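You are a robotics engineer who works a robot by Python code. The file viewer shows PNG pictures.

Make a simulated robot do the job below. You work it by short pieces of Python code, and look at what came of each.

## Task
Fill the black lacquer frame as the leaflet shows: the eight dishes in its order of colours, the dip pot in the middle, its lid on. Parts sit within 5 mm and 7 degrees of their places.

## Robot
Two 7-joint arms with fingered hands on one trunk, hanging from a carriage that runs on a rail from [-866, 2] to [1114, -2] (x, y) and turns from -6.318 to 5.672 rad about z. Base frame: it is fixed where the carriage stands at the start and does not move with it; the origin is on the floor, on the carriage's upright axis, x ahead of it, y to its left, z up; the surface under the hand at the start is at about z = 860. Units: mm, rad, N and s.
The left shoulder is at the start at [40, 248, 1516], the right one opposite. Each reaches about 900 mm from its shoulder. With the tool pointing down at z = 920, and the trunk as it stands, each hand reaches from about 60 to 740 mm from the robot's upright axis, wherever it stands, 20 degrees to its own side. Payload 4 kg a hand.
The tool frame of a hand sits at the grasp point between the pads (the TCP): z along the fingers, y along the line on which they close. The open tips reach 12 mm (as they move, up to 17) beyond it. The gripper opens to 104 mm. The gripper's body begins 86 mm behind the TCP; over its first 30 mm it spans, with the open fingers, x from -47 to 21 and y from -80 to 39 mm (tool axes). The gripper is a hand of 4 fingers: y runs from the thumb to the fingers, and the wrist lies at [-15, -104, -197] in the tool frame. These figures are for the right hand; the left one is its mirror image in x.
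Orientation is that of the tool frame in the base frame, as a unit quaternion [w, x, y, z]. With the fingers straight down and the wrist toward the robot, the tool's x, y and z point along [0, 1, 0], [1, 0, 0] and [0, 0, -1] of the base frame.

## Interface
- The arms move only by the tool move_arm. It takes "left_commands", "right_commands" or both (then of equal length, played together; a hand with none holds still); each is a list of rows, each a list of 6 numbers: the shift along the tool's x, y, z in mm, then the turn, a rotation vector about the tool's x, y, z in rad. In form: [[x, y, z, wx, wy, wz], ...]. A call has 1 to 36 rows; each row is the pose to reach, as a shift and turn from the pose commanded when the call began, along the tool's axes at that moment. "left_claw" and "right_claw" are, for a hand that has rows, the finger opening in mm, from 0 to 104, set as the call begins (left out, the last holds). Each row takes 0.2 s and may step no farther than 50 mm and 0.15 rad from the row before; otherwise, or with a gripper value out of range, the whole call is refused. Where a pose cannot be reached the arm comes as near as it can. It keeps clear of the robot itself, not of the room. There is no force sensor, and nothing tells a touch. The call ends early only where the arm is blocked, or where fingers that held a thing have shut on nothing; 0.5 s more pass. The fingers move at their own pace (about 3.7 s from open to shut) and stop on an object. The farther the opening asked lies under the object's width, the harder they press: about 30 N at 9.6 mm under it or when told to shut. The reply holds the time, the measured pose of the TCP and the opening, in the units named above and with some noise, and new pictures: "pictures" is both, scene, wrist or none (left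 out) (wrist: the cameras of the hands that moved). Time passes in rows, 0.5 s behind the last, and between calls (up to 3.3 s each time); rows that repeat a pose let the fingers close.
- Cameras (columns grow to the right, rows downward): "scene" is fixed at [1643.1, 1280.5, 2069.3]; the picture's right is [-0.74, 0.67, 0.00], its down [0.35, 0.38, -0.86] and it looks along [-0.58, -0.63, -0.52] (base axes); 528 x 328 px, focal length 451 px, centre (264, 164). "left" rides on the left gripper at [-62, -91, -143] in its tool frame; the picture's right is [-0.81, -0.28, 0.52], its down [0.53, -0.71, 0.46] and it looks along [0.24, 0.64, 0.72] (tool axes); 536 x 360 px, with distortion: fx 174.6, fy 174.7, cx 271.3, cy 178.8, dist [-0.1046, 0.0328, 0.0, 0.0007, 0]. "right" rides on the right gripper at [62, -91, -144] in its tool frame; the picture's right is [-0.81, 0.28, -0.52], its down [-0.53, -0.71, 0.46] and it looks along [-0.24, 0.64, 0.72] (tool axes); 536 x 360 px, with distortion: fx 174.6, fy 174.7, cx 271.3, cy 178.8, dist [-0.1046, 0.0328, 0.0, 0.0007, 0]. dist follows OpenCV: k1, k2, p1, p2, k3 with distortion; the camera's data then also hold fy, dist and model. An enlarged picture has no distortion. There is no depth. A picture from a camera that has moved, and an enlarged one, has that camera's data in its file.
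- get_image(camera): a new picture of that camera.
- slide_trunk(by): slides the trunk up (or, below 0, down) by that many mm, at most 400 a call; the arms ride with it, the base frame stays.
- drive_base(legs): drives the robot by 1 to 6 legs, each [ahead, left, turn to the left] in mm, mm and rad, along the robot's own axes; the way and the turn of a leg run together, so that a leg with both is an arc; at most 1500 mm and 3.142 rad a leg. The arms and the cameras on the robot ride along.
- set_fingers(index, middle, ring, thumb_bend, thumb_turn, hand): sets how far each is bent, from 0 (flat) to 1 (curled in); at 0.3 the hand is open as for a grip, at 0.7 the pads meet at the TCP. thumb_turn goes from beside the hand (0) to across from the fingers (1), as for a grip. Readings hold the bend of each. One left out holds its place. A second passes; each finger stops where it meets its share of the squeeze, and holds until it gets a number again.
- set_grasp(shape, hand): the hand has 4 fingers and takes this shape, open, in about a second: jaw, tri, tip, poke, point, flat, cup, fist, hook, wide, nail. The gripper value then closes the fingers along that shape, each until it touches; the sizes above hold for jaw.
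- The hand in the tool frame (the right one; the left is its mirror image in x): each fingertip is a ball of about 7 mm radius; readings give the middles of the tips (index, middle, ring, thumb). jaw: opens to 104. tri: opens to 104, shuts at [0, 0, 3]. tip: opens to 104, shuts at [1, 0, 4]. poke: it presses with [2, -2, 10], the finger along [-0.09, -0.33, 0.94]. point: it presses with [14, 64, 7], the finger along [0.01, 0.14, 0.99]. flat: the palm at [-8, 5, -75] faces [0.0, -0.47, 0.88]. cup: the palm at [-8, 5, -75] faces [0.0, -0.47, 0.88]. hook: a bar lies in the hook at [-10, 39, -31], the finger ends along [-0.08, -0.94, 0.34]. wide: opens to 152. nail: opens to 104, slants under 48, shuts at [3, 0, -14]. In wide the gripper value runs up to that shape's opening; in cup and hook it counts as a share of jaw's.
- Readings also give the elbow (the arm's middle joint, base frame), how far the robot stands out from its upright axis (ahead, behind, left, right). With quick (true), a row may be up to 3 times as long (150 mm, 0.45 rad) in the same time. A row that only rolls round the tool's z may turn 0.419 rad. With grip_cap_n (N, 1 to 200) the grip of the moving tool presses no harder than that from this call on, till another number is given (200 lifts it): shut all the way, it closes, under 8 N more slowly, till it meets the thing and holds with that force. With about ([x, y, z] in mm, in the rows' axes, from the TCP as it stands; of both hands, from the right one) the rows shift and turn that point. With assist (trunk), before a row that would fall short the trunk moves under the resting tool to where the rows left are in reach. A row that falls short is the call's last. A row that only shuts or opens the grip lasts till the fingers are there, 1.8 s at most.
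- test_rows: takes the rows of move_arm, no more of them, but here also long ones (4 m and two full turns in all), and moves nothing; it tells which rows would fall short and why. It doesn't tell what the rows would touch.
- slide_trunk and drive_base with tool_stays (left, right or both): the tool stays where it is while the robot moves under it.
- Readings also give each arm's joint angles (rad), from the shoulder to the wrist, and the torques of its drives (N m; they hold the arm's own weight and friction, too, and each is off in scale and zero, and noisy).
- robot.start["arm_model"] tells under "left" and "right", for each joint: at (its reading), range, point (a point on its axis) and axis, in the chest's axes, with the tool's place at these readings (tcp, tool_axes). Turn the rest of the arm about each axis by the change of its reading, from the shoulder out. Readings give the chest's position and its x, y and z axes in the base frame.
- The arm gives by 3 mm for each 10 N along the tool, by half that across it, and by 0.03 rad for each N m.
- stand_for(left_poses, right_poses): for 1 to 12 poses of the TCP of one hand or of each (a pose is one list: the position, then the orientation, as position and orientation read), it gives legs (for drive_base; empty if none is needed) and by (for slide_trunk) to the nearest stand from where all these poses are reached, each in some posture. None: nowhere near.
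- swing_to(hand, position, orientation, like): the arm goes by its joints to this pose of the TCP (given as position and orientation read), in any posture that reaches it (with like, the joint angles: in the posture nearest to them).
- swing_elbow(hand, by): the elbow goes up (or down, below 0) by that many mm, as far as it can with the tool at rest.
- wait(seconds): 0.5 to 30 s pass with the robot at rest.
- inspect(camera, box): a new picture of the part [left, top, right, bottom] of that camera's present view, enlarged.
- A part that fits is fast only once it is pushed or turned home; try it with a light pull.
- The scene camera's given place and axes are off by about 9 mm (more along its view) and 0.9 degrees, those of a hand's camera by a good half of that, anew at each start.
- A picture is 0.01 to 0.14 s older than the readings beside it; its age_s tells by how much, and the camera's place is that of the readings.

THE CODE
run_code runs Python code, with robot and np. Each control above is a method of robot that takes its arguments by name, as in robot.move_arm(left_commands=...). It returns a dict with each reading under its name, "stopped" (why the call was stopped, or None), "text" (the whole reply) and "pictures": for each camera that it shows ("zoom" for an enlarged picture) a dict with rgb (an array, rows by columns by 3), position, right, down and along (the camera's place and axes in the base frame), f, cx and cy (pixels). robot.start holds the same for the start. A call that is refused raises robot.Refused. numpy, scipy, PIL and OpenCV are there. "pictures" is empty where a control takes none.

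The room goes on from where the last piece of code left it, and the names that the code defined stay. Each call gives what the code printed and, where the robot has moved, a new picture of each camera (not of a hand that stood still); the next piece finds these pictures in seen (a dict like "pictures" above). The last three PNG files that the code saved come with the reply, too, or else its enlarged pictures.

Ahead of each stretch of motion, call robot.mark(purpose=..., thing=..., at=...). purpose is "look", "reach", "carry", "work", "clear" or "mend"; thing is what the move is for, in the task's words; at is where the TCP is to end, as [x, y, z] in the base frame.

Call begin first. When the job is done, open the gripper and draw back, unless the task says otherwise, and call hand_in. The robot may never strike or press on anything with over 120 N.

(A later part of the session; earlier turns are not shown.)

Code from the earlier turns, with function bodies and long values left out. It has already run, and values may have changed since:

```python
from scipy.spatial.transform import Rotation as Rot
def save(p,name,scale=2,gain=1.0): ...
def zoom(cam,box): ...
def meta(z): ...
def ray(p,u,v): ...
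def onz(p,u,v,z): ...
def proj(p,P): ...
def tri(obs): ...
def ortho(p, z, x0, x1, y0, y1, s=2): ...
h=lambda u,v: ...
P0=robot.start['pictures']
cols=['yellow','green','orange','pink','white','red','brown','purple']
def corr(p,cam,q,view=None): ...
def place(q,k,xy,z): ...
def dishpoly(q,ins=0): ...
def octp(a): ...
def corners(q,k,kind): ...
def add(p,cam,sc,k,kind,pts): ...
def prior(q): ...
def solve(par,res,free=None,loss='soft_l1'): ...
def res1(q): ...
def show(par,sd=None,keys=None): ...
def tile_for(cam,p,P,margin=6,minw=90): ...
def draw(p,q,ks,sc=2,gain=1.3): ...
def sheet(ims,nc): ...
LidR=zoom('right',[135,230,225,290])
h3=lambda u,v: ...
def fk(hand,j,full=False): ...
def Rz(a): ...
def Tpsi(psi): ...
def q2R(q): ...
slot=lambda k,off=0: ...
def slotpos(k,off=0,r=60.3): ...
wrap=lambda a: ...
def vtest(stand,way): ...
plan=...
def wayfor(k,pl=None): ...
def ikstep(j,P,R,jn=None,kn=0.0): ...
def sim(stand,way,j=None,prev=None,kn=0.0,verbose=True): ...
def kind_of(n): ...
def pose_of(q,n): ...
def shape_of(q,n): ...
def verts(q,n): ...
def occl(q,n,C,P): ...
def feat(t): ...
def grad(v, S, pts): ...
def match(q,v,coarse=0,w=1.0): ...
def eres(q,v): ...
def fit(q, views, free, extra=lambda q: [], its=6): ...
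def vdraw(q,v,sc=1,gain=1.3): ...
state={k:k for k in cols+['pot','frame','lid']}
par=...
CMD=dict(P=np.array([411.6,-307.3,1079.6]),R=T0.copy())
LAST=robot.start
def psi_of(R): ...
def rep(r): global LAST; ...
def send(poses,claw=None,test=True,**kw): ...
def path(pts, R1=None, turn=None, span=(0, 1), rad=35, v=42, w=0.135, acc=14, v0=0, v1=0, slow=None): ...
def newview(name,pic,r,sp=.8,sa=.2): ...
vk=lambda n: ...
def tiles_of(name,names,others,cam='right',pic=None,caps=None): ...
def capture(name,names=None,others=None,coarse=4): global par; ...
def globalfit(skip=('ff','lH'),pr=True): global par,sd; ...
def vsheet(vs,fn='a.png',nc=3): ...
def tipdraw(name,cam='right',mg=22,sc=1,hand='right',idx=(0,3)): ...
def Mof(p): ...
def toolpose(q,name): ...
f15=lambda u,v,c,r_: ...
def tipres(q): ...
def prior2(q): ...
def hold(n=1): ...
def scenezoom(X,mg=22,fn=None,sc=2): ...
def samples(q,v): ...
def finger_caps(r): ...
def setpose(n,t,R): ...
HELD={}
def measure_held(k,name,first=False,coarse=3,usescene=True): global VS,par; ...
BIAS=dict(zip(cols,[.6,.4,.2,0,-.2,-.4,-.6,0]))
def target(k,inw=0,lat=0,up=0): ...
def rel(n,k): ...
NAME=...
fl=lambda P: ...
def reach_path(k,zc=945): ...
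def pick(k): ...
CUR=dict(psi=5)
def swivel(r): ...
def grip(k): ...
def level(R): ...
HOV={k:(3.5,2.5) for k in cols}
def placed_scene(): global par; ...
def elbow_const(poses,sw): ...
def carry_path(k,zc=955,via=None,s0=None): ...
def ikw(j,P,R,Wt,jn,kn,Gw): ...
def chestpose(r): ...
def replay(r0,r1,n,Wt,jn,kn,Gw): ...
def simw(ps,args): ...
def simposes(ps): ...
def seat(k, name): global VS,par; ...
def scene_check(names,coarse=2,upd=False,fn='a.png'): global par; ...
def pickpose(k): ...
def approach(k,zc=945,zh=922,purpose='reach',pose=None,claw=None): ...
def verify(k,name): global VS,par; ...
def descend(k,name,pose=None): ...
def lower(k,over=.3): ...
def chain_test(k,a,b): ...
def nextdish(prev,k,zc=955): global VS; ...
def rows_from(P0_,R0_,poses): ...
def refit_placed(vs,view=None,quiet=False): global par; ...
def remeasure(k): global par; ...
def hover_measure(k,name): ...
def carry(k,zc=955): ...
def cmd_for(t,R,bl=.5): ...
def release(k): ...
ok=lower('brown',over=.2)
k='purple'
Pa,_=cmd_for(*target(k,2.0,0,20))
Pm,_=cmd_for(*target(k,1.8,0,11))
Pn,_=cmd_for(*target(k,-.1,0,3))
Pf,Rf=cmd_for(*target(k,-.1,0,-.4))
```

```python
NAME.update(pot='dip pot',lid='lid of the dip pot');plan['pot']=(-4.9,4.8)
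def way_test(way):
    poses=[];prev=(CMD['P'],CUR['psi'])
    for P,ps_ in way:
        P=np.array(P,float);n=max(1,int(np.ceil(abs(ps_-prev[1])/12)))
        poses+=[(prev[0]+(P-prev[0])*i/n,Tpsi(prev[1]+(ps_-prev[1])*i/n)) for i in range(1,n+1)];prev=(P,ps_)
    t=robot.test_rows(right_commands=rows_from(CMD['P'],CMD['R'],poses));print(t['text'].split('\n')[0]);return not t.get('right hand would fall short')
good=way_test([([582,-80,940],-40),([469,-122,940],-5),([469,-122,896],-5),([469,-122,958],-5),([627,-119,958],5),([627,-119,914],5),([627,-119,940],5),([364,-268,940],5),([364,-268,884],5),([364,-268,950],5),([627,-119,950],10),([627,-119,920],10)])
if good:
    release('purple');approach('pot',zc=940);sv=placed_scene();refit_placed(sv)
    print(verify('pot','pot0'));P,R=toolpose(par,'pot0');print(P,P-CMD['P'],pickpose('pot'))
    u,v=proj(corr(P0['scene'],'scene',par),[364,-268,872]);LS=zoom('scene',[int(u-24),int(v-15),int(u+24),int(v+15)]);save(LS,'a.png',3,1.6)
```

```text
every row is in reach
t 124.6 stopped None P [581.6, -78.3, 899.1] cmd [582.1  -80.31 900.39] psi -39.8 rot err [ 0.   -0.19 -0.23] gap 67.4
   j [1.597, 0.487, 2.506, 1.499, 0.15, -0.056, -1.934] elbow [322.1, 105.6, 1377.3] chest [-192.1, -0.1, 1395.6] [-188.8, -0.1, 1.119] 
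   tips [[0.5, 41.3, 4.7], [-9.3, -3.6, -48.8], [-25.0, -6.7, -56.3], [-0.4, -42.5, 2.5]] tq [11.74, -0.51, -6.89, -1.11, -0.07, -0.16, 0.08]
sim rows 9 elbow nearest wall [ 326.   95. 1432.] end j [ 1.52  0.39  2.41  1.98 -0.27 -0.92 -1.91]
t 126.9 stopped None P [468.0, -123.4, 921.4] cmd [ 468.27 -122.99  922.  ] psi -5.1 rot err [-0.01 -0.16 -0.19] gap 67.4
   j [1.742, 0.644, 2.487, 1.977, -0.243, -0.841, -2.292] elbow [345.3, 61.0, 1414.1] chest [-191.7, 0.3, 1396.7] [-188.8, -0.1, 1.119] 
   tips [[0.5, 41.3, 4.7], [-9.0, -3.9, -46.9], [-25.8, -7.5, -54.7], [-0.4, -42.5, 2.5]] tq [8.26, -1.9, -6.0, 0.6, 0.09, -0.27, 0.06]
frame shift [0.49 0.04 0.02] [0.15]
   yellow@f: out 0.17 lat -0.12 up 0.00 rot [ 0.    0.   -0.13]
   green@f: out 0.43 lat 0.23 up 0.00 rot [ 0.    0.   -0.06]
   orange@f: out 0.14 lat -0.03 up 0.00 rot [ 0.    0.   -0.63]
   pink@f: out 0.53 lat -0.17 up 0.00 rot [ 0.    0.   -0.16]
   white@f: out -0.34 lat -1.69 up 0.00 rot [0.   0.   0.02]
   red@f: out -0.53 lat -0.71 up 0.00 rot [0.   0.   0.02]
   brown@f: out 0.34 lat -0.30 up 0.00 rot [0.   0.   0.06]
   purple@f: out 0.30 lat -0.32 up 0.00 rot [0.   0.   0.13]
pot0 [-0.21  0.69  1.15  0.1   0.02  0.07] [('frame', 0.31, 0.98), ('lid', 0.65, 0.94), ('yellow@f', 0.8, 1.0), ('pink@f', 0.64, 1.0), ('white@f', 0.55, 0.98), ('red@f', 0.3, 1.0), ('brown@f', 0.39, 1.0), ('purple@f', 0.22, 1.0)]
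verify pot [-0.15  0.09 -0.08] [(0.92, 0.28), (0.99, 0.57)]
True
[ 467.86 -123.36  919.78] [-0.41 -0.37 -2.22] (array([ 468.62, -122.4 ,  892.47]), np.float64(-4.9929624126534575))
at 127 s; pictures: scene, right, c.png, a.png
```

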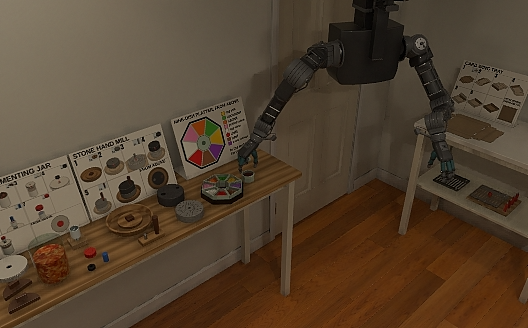

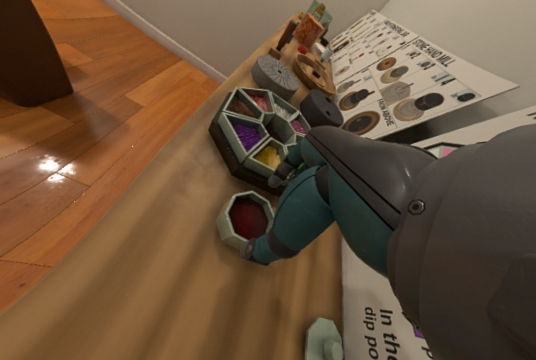

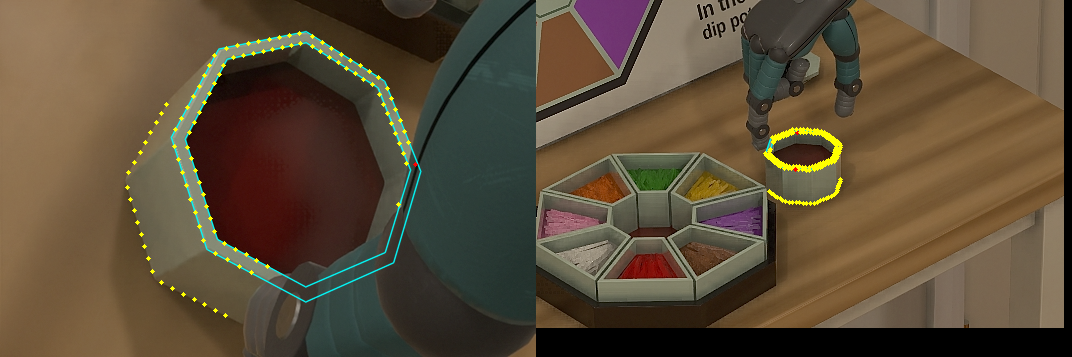

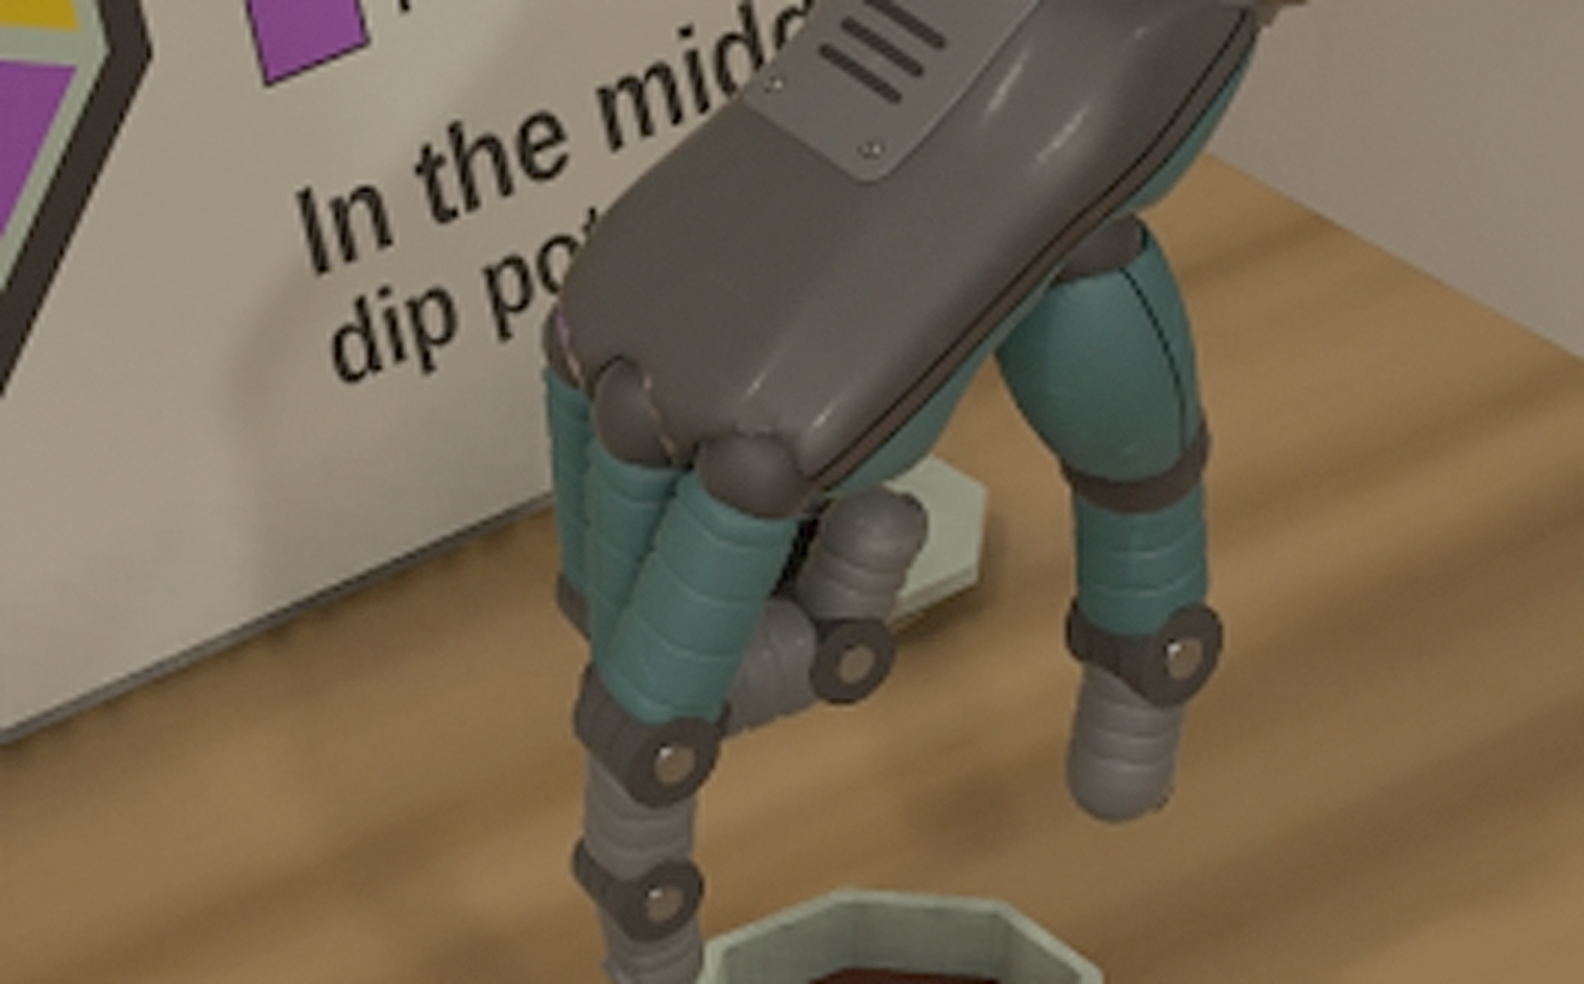

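```python
G,a=pickpose('pot');G[2]=par['zt']+par['pH']
send(path([G-[.4,.4,-1.3]],Tpsi(a),v=14,acc=9,span=(0,.5)))
verify('pot','pot0b');P,R=toolpose(par,'pot0b');print('tool',P,'want',G)
if np.abs(P-G)[:2].max()<2 and -1.5<P[2]-G[2]<1.0:
    grip('pot');scenezoom(G,28,'b.png',3)
```

```text
t 127.9 stopped None P [467.6, -124.1, 896.0] cmd [ 468.22 -122.8   896.49] psi -5.1 rot err [-0.08 -0.08 -0.11] gap 67.4
   j [1.658, 0.656, 2.553, 1.918, -0.206, -0.84, -2.299] elbow [348.9, 58.1, 1390.7] chest [-191.7, 0.3, 1396.6] [-188.8, -0.1, 1.119] 
   tips [[0.5, 41.3, 4.7], [-9.0, -3.9, -46.9], [-25.8, -7.5, -54.7], [-0.4, -42.5, 2.5]] tq [7.98, -1.42, -5.4, 0.88, 0.18, -0.37, 0.1]
pot0b [ 0.2  -0.09 -0.75 -0.04  0.04 -0.  ] [('frame', 0.2, 1.0), ('yellow@f', 0.15, 1.0), ('orange@f', 0.28, 0.8), ('pink@f', 0.65, 0.94), ('white@f', 0.46, 0.96), ('red@f', 0.28, 1.0), ('brown@f', 0.22, 1.0), ('purple@f', 0.36, 1.0)]
verify pot [-0.03 -0.15  0.11] [(0.81, 0.23), (0.99, 0.39)]
tool [ 467.5  -123.    896.77] want [ 468.62 -122.4   895.19]
at 128 s; pictures: scene, right, c.png
```

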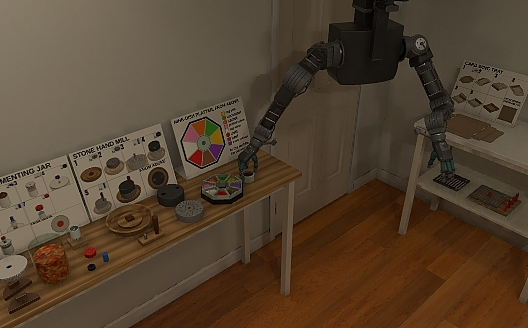

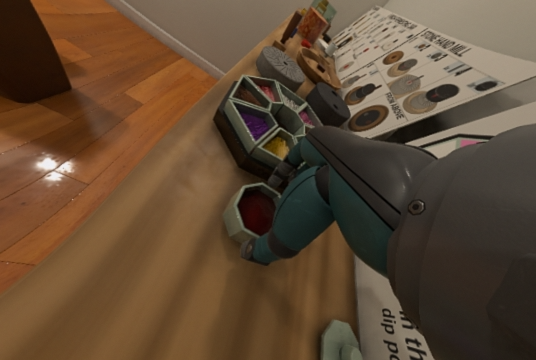

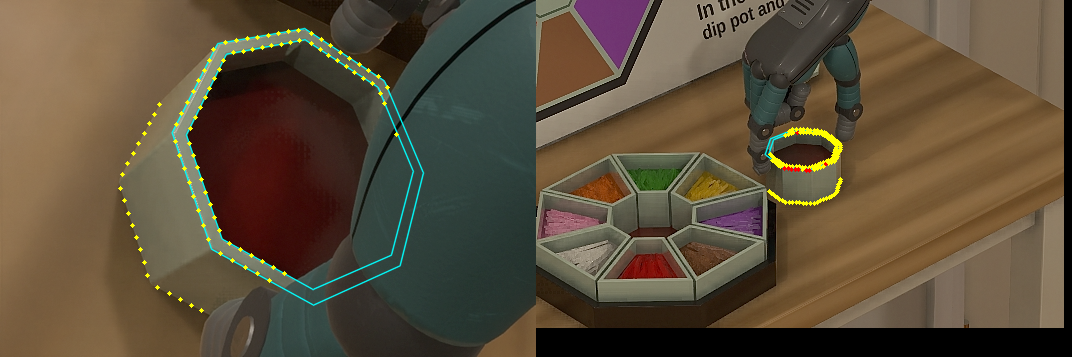

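```python
send([(CMD['P']+[1.2,.4,-1.5],CMD['R'])]*5,claw=0,grip_cap_n=10,test=False)
new,hv=measure_held('pot','pot1',first=True);scenezoom(G,16,'b.png',2)
def hole():
    N=[];c=[];A=[]
    for k in cols:
        t,R=pose_of(par,k+'@f');N.append(R[:2,0]);c.append(R[:2,0]@t[:2]-par['D']/2);A.append(wrap(par[k+'@f.a']-slot(k)))
    x=np.linalg.lstsq(np.c_[np.array(N),np.ones(8)],np.array(c),rcond=None)[0]
    return x,np.array(c)-np.array(N)@x[:2]-par['pa']
print(hole(),par['frame.x'],par['frame.y'])
```

```text
t 129.4 stopped None P [469.2, -122.0, 894.3] cmd [ 469.42 -122.4   894.99] psi -5.1 rot err [-0.01 -0.16 -0.11] gap 53.1
   j [1.655, 0.656, 2.557, 1.913, -0.204, -0.836, -2.299] elbow [347.1, 56.1, 1392.2] chest [-191.7, 0.3, 1396.6] [-188.8, -0.1, 1.119] 
   tips [[-0.1, 32.6, 4.1], [-9.4, -3.8, -52.8], [-25.2, -7.6, -60.7], [-0.1, -34.9, 3.8]] tq [7.88, -1.33, -5.3, 0.11, 0.19, -0.39, 0.09]
pot1 [ 0.49  0.38 -0.15  0.09 -0.08 -0.02] [('frame', 0.22, 1.0), ('yellow@f', 0.22, 1.0), ('orange@f', 0.24, 0.9), ('pink@f', 0.59, 0.98), ('white@f', 0.55, 0.95), ('red@f', 0.53, 1.0), ('brown@f', 0.25, 1.0), ('purple@f', 0.35, 1.0)]
pot@hpot1.x 468.68±0.11 | pot@hpot1.y -122.52±0.09 | pot@hpot1.z 861.66±0.08 | pot@hpot1.a -5.06±0.33 | pot@hpot1.rx 0.02±0.16 | pot@hpot1.ry -0.04±0.19
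in hand [-0.27  0.11 33.13] up [-0.  0. -1.] yaw -0.04 | tool-cmd [-0.92  0.18 -0.19] [-0.04 -0.17 -0.03]
(array([ 626.73, -119.63,   31.6 ]), array([2.  , 2.22, 2.06, 2.69, 2.  , 1.85, 2.59, 2.32])) 626.9782323150049 -119.4555950805086
at 129 s; pictures: scene, right, a.png, b.png
```

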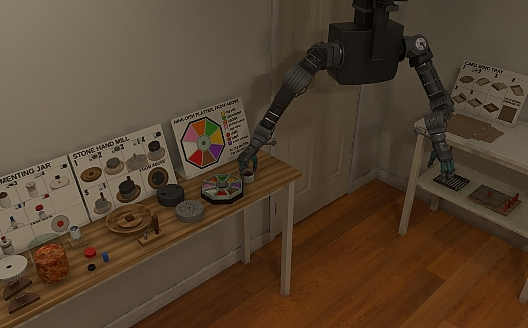

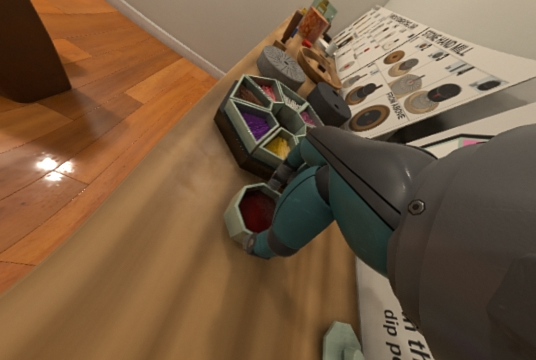

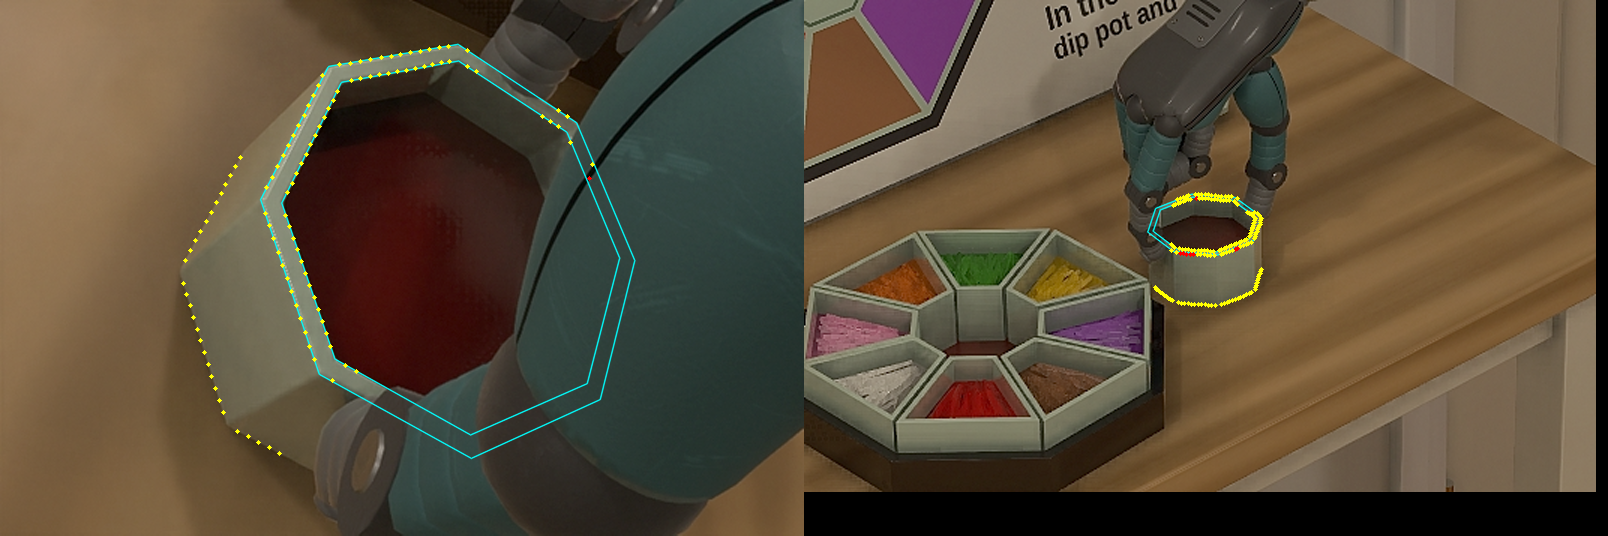

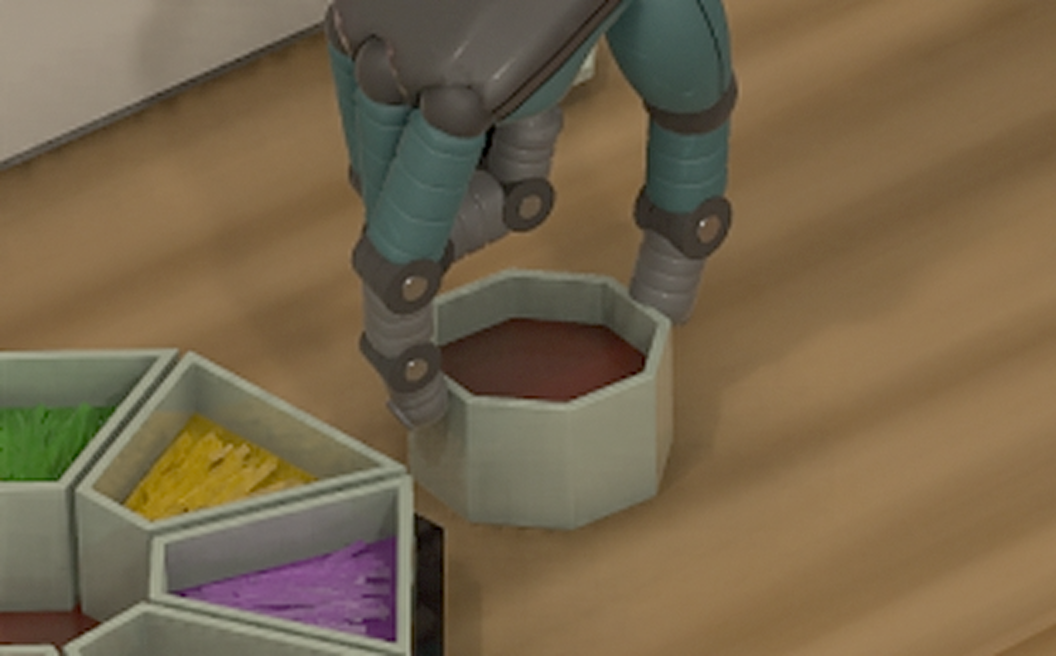

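```python
def pot_target(up):
    x,_=hole();return np.array([x[0],x[1],par['zt']+par['ff']+up]),Rz(par['frame.a'])
t,R=pot_target(par['H']+6);Rh=level(R@HELD['R'].T);Ph=t-Rh@HELD['t']-[0,.8,.3];Pc=CMD['P'].copy()
robot.mark(purpose='carry',thing='dip pot',at=fl(pot_target(11)[0]-Rh@HELD['t']))
send(path([[Pc[0],Pc[1],956],[Ph[0],Ph[1],956],Ph],Rh,span=(.2,.99),rad=20,acc=8,v=32,slow=(6,6)));CUR['psi']=5
hover_measure('pot','pot2')
def potrel(n):
    t,R=pose_of(par,n);t0,R0=pot_target(0);print(n,t-t0,np.degrees(Rot.from_matrix(R0.T@R).as_rotvec()))
potrel(HELD['n'])
u,v=proj(corr(P0['scene'],'scene',par),[364,-268,872]);LS=zoom('scene',[int(u-24),int(v-15),int(u+24),int(v+15)]);save(LS,'c.png',2,1.6)
```

```text
t 132.3 stopped None P [626.3, -119.5, 941.3] cmd [ 626.6  -120.17  942.  ] psi 4.9 rot err [ 0.25 -0.23  0.13] gap 53.1
   j [1.831, 0.852, 2.426, 1.468, -0.771, -0.534, -2.07] elbow [364.6, -8.6, 1424.9] chest [-191.7, 0.8, 1395.7] [-188.8, -0.1, 1.119] 
   tips [[-0.1, 32.6, 4.1], [-8.7, -2.9, -57.2], [-24.3, -3.7, -66.0], [1.2, -35.1, 3.5]] tq [8.14, -3.83, -5.44, -2.39, 0.22, -0.35, 0.06]
pot2 [ 0.45  0.11  0.56 -0.05  0.16 -0.06] [('frame', 1.31, 0.78), ('yellow@f', 0.33, 1.0), ('green@f', 0.33, 1.0), ('white@f', 0.25, 1.0), ('red@f', 0.57, 1.0), ('brown@f', 0.55, 1.0), ('purple@f', 0.26, 1.0)]
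pot@hpot2.x 625.74±0.12 | pot@hpot2.y -119.65±0.10 | pot@hpot2.z 908.33±0.08 | pot@hpot2.a 4.74±0.35 | pot@hpot2.rx 0.58±0.16 | pot@hpot2.ry -0.39±0.20
in hand [ 0.77  0.11 33.55] up [-0.01 -0.   -1.  ] yaw -0.21 | tool-cmd [-1.   -0.29 -0.11] [ 0.05 -0.16  0.13]
frame shift [0.58 0.1  0.13] [0.55, 0.2]
   yellow@f: out 0.46 lat -0.20 up 0.00 rot [ 0.    0.   -0.27]
   green@f: out 0.74 lat -0.05 up 0.00 rot [ 0.    0.   -0.13]
   orange@f: out 0.12 lat -0.44 up 0.00 rot [ 0.    0.   -0.76]
   pink@f: out 0.51 lat -0.35 up 0.00 rot [ 0.    0.   -0.31]
   white@f: out -0.40 lat -1.84 up 0.00 rot [ 0.    0.   -0.12]
   red@f: out -0.65 lat -0.76 up 0.00 rot [ 0.    0.   -0.11]
   brown@f: out 0.24 lat -0.35 up 0.00 rot [ 0.    0.   -0.05]
   purple@f: out 0.31 lat -0.33 up 0.00 rot [0.   0.   0.01]
in hand [ 0.76  0.19 33.69] tool-cmd [-1.12 -0.31 -0.  ]
pot@hpot2 [-0.97  0.01 38.46] [ 0.6  -0.38 -0.16]
at 132 s; pictures: scene, right, a.png, b.png, c.png
```

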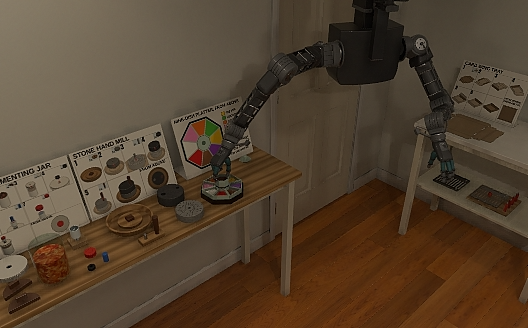

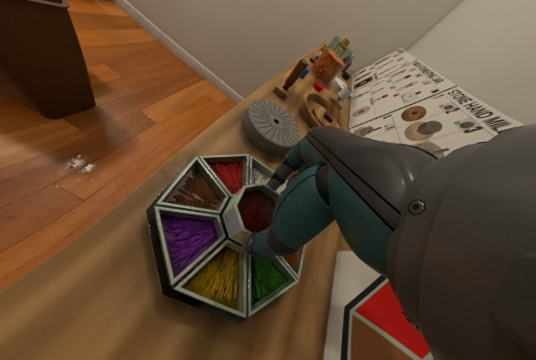

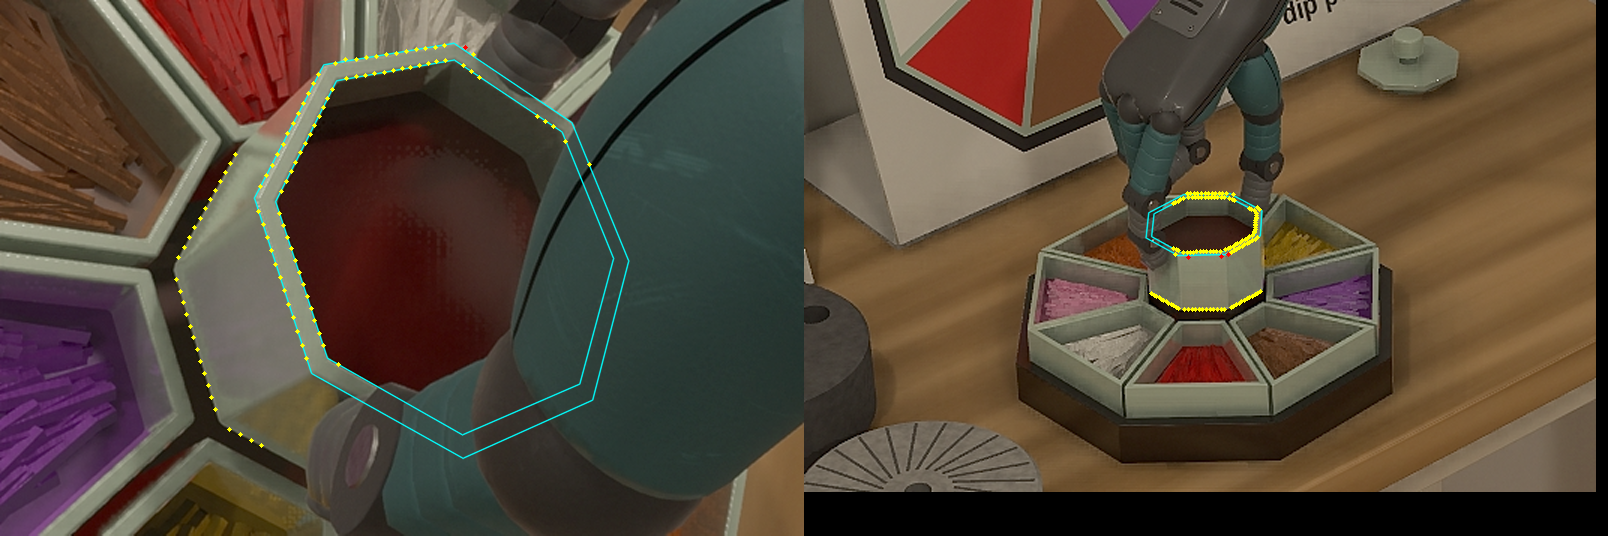

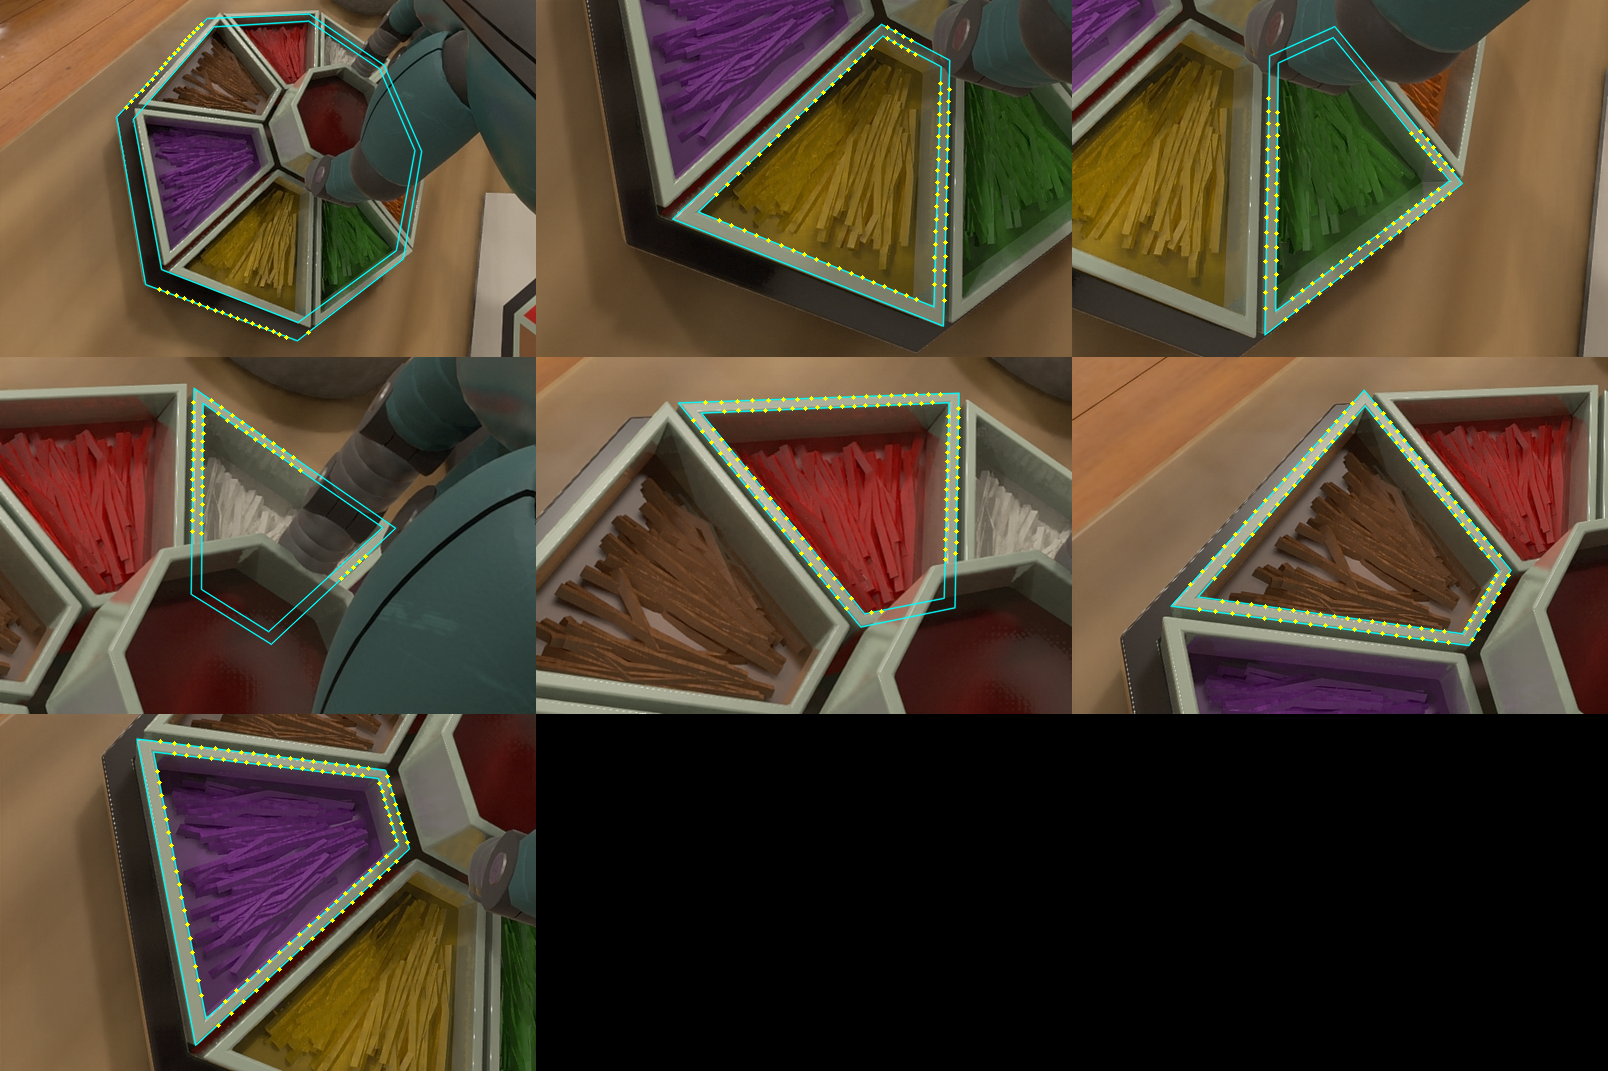

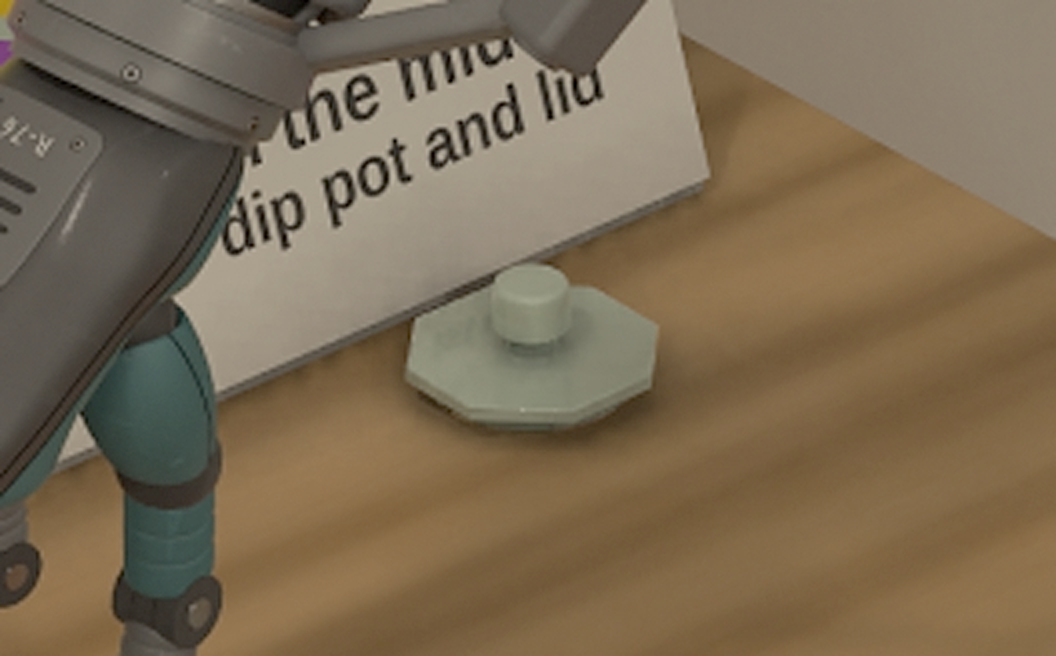

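```python
SET=np.array([-.9,0,0])
Pa,_=cmd_for(*pot_target(35));Pf,Rf=cmd_for(*pot_target(10.3))
send(path([Pa,Pf],Rf,rad=2,v=6,acc=3.5,span=(0,.4)))
print('tq',LAST['right_joint torques'])
new,hv=measure_held('pot','pot3',coarse=1.5);potrel(HELD['n']);scenezoom([627,-119,905],20,'b.png',3)
```

```text
t 134.1 stopped None P [626.9, -119.5, 912.9] cmd [ 627.66 -119.96  913.84] psi 4.9 rot err [ 0.37 -0.09 -0.03] gap 53.1
   j [1.714, 0.874, 2.522, 1.391, -0.74, -0.517, -2.08] elbow [367.7, -9.6, 1399.4] chest [-191.7, 0.8, 1395.7] [-188.8, -0.1, 1.119] 
   tips [[-0.1, 32.6, 4.1], [-8.7, -2.9, -57.2], [-24.3, -3.7, -66.0], [1.2, -35.1, 3.5]] tq [8.53, -2.19, -5.3, -2.43, 0.16, -0.3, 0.09]
tq [8.53, -2.19, -5.3, -2.43, 0.16, -0.3, 0.09]
pot3 [-0.99 -0.18 -0.19  0.02 -0.04 -0.07] [('frame', 0.5, 1.0), ('yellow@f', 0.36, 1.0), ('green@f', 0.21, 1.0), ('white@f', 0.37, 1.0), ('red@f', 0.39, 1.0), ('brown@f', 0.46, 1.0), ('purple@f', 0.27, 1.0)]
pot@hpot3.x 626.70±0.16 | pot@hpot3.y -119.60±0.17 | pot@hpot3.z 879.96±0.09 | pot@hpot3.a 4.53±0.41 | pot@hpot3.rx 0.15±0.25 | pot@hpot3.ry -0.09±0.24
in hand [ 0.74  0.21 33.62] up [-0.01 -0.01 -1.  ] yaw -0.44 | tool-cmd [-0.99 -0.21 -0.25] [ 0.32 -0.13  0.01]
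pot@hpot3 [ 0.03  0.08 10.12] [ 0.15 -0.09 -0.36]
at 134 s; pictures: scene, right, a.png, b.png
```

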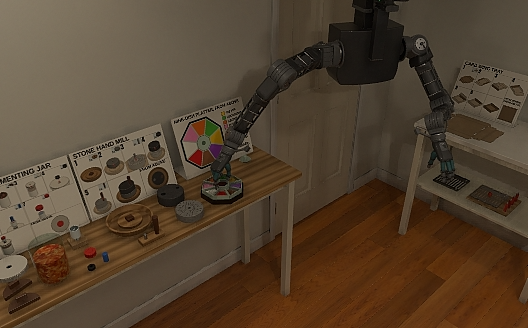

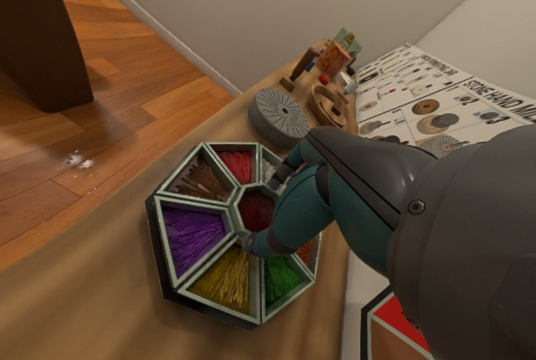

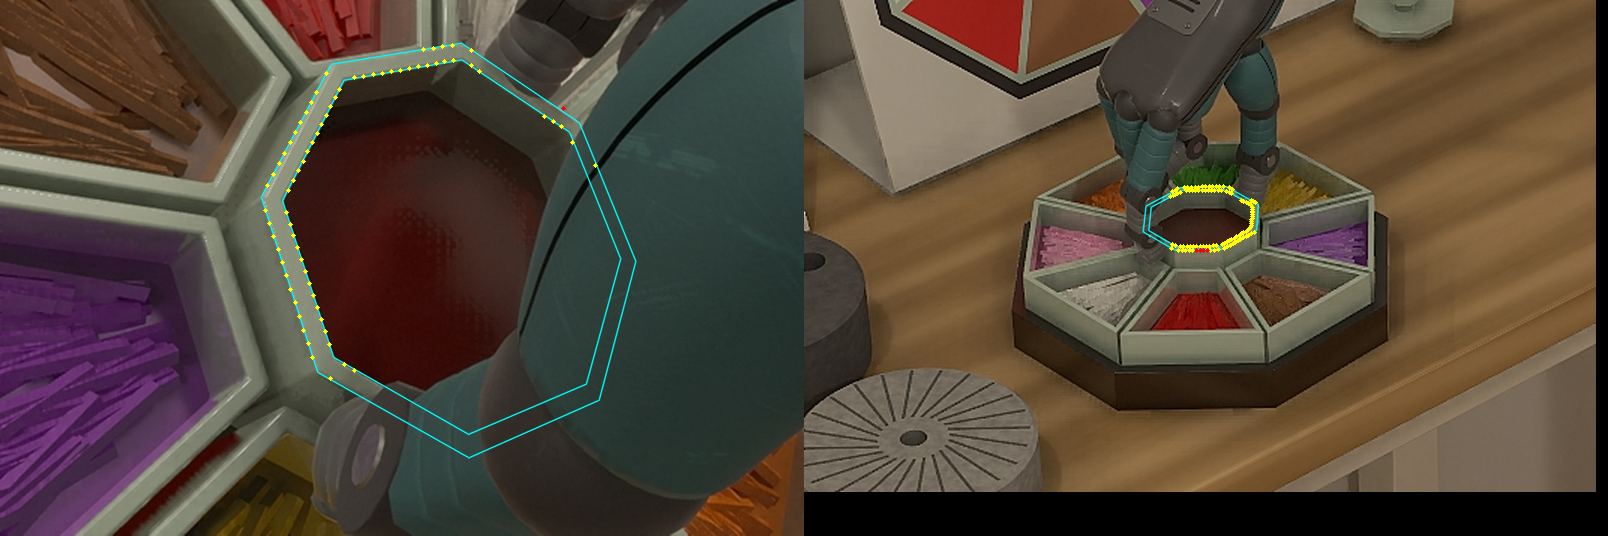

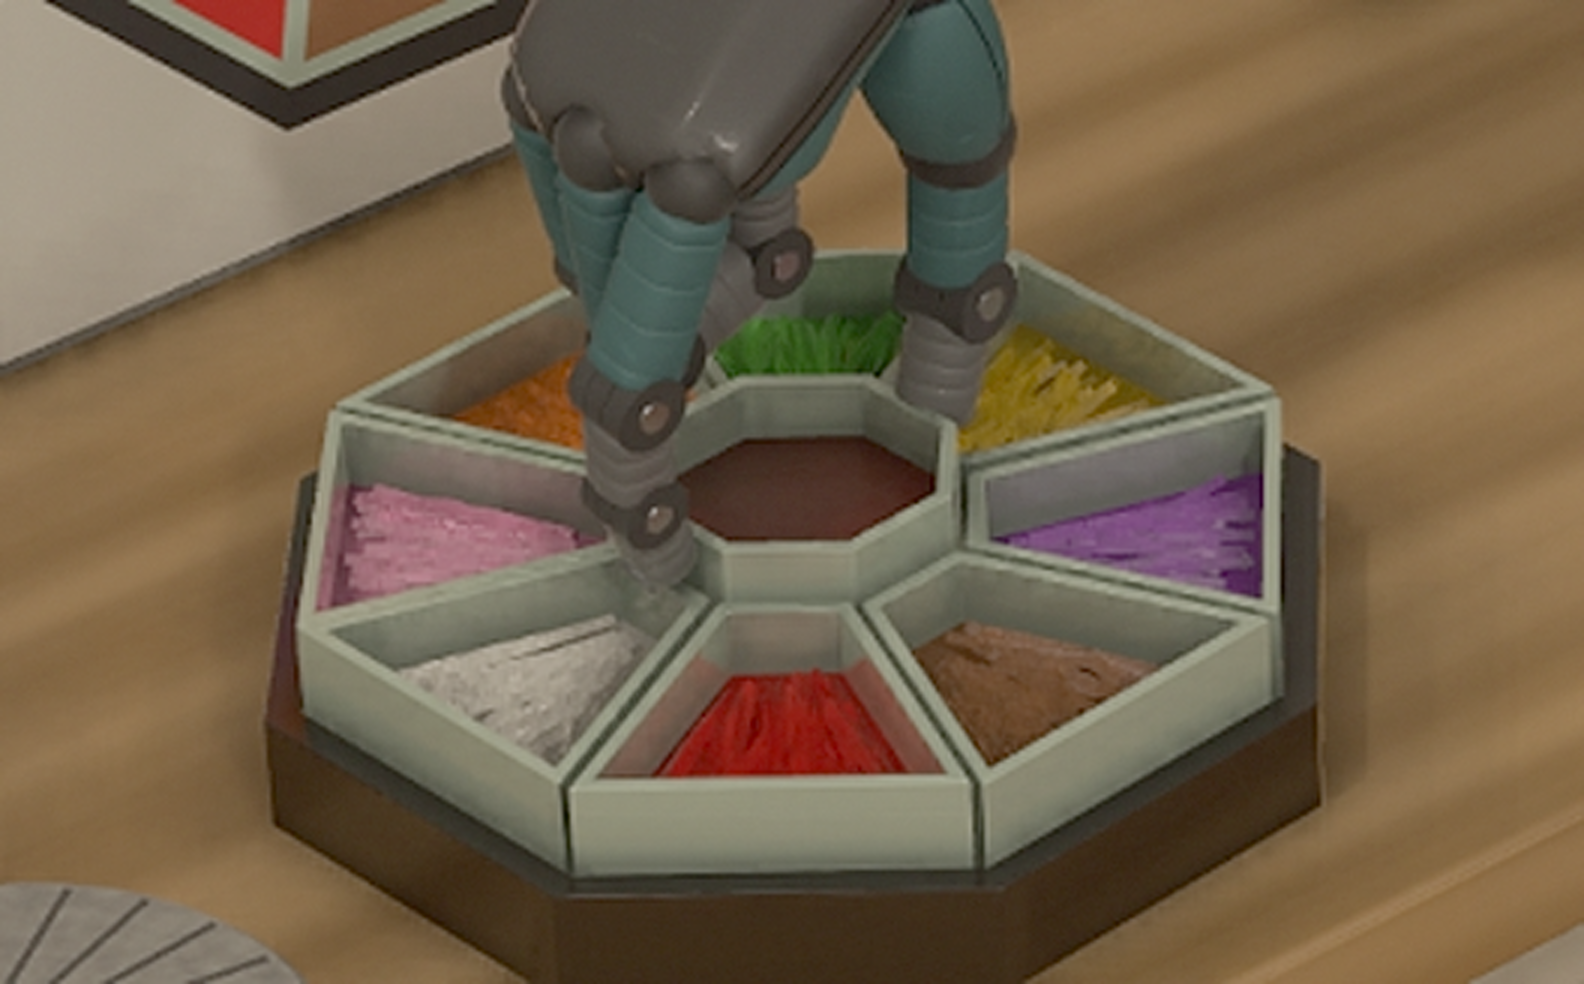

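```python
t,R=pose_of(par,HELD['n']);par['pot@f.x'],par['pot@f.y'],par['pot@f.a']=float(t[0]),float(t[1]),par[HELD['n']+'.a'];state['pot']='pot@f'
robot.mark(purpose='clear',thing='dip pot',at=fl(CMD['P']))
send(hold(),claw=63,test=False)
new=capture('pot4');refit_placed(new,'pot4');potrel('pot@f')
scenezoom([627,-119,905],20,'b.png',2);vsheet([v for v in new if v['n']=='pot@f'],'a.png',1)
ls=corr(LS,'scene',par);lr=corr(LidR,'right',par,'right0')
print('knob top',*tri([(lr,*h(537,320)),(ls,*h(532,282))]))
for a_,b_ in(((568,124),(469,410)),((702,185),(405,364)),((735,330),(413,320)),((400,177),(570,413)),((293,329),(650,375)),((318,497),(659,326)),((476,558),(595,287))): print(*tri([(lr,*h(*a_)),(ls,*h(*b_))]))
show(par,None,['lid.x','lid.y','lid.a','la','zt'])
print('leaflet foot',onz(ls,*h(708,188),par['zt']),onz(ls,*h(230,397),par['zt']))
```

```text
t 135.4 stopped None P [627.0, -119.2, 913.3] cmd [ 627.66 -119.96  913.84] psi 4.9 rot err [ 0.37 -0.09 -0.03] gap 64.6
   j [1.716, 0.874, 2.52, 1.391, -0.74, -0.518, -2.079] elbow [369.1, -11.3, 1396.4] chest [-191.6, 0.8, 1395.7] [-188.8, -0.1, 1.119] 
   tips [[-0.1, 38.0, 3.6], [-8.7, -4.2, -48.5], [-25.2, -6.5, -56.9], [-0.4, -39.7, 3.7]] tq [7.98, -2.1, -4.92, -2.4, 0.1, -0.24, 0.06]
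pot4 [-1.1  -0.25 -0.28  0.    0.03 -0.12] [('frame', 0.61, 1.0), ('yellow@f', 0.41, 1.0), ('green@f', 0.21, 1.0), ('white@f', 0.25, 0.98), ('red@f', 0.38, 1.0), ('brown@f', 0.47, 1.0), ('purple@f', 0.27, 1.0), ('pot@f', 1.82, 0.82)]
frame shift [0.58 0.13 0.16] [0.46, 0.22]
   yellow@f: out 0.44 lat -0.18 up 0.00 rot [ 0.    0.   -0.23]
   green@f: out 0.78 lat 0.02 up 0.00 rot [ 0.    0.   -0.17]
   orange@f: out 0.21 lat -0.45 up 0.00 rot [ 0.    0.   -0.77]
   pink@f: out 0.55 lat -0.44 up 0.00 rot [ 0.   0.  -0.3]
   white@f: out -0.45 lat -1.87 up 0.00 rot [ 0.    0.   -0.11]
   red@f: out -0.65 lat -0.86 up 0.00 rot [ 0.   0.  -0.1]
   brown@f: out 0.25 lat -0.39 up 0.00 rot [ 0.    0.   -0.06]
   purple@f: out 0.29 lat -0.39 up 0.00 rot [0.   0.   0.07]
pot@f [-0.49 -0.02  0.  ] [ 0.    0.   -0.19]
knob top [ 363.53 -268.02  888.4 ] [0.1, 0.1]
[ 392.67 -256.53  870.03] [0.2, 0.2]
[ 392.59 -280.23  872.04] [0.1, 0.1]
[ 375.91 -297.27  869.98] [0.2, 0.2]
[ 375.92 -239.59  870.06] [0.3, 0.3]
[ 352.03 -239.36  871.02] [0.2, 0.2]
[ 334.93 -255.82  870.42] [0.1, 0.1]
[ 335.05 -279.51  870.9 ] [0.4, 0.4]
lid.x 363.98 | lid.y -268.29 | lid.a -0.34 | la 28.96 | zt 861.84
leaflet foot [ 273.09 -309.03  861.84] [ 422.36 -309.56  861.84]
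at 135 s; pictures: scene, right, b.png, a.png
```

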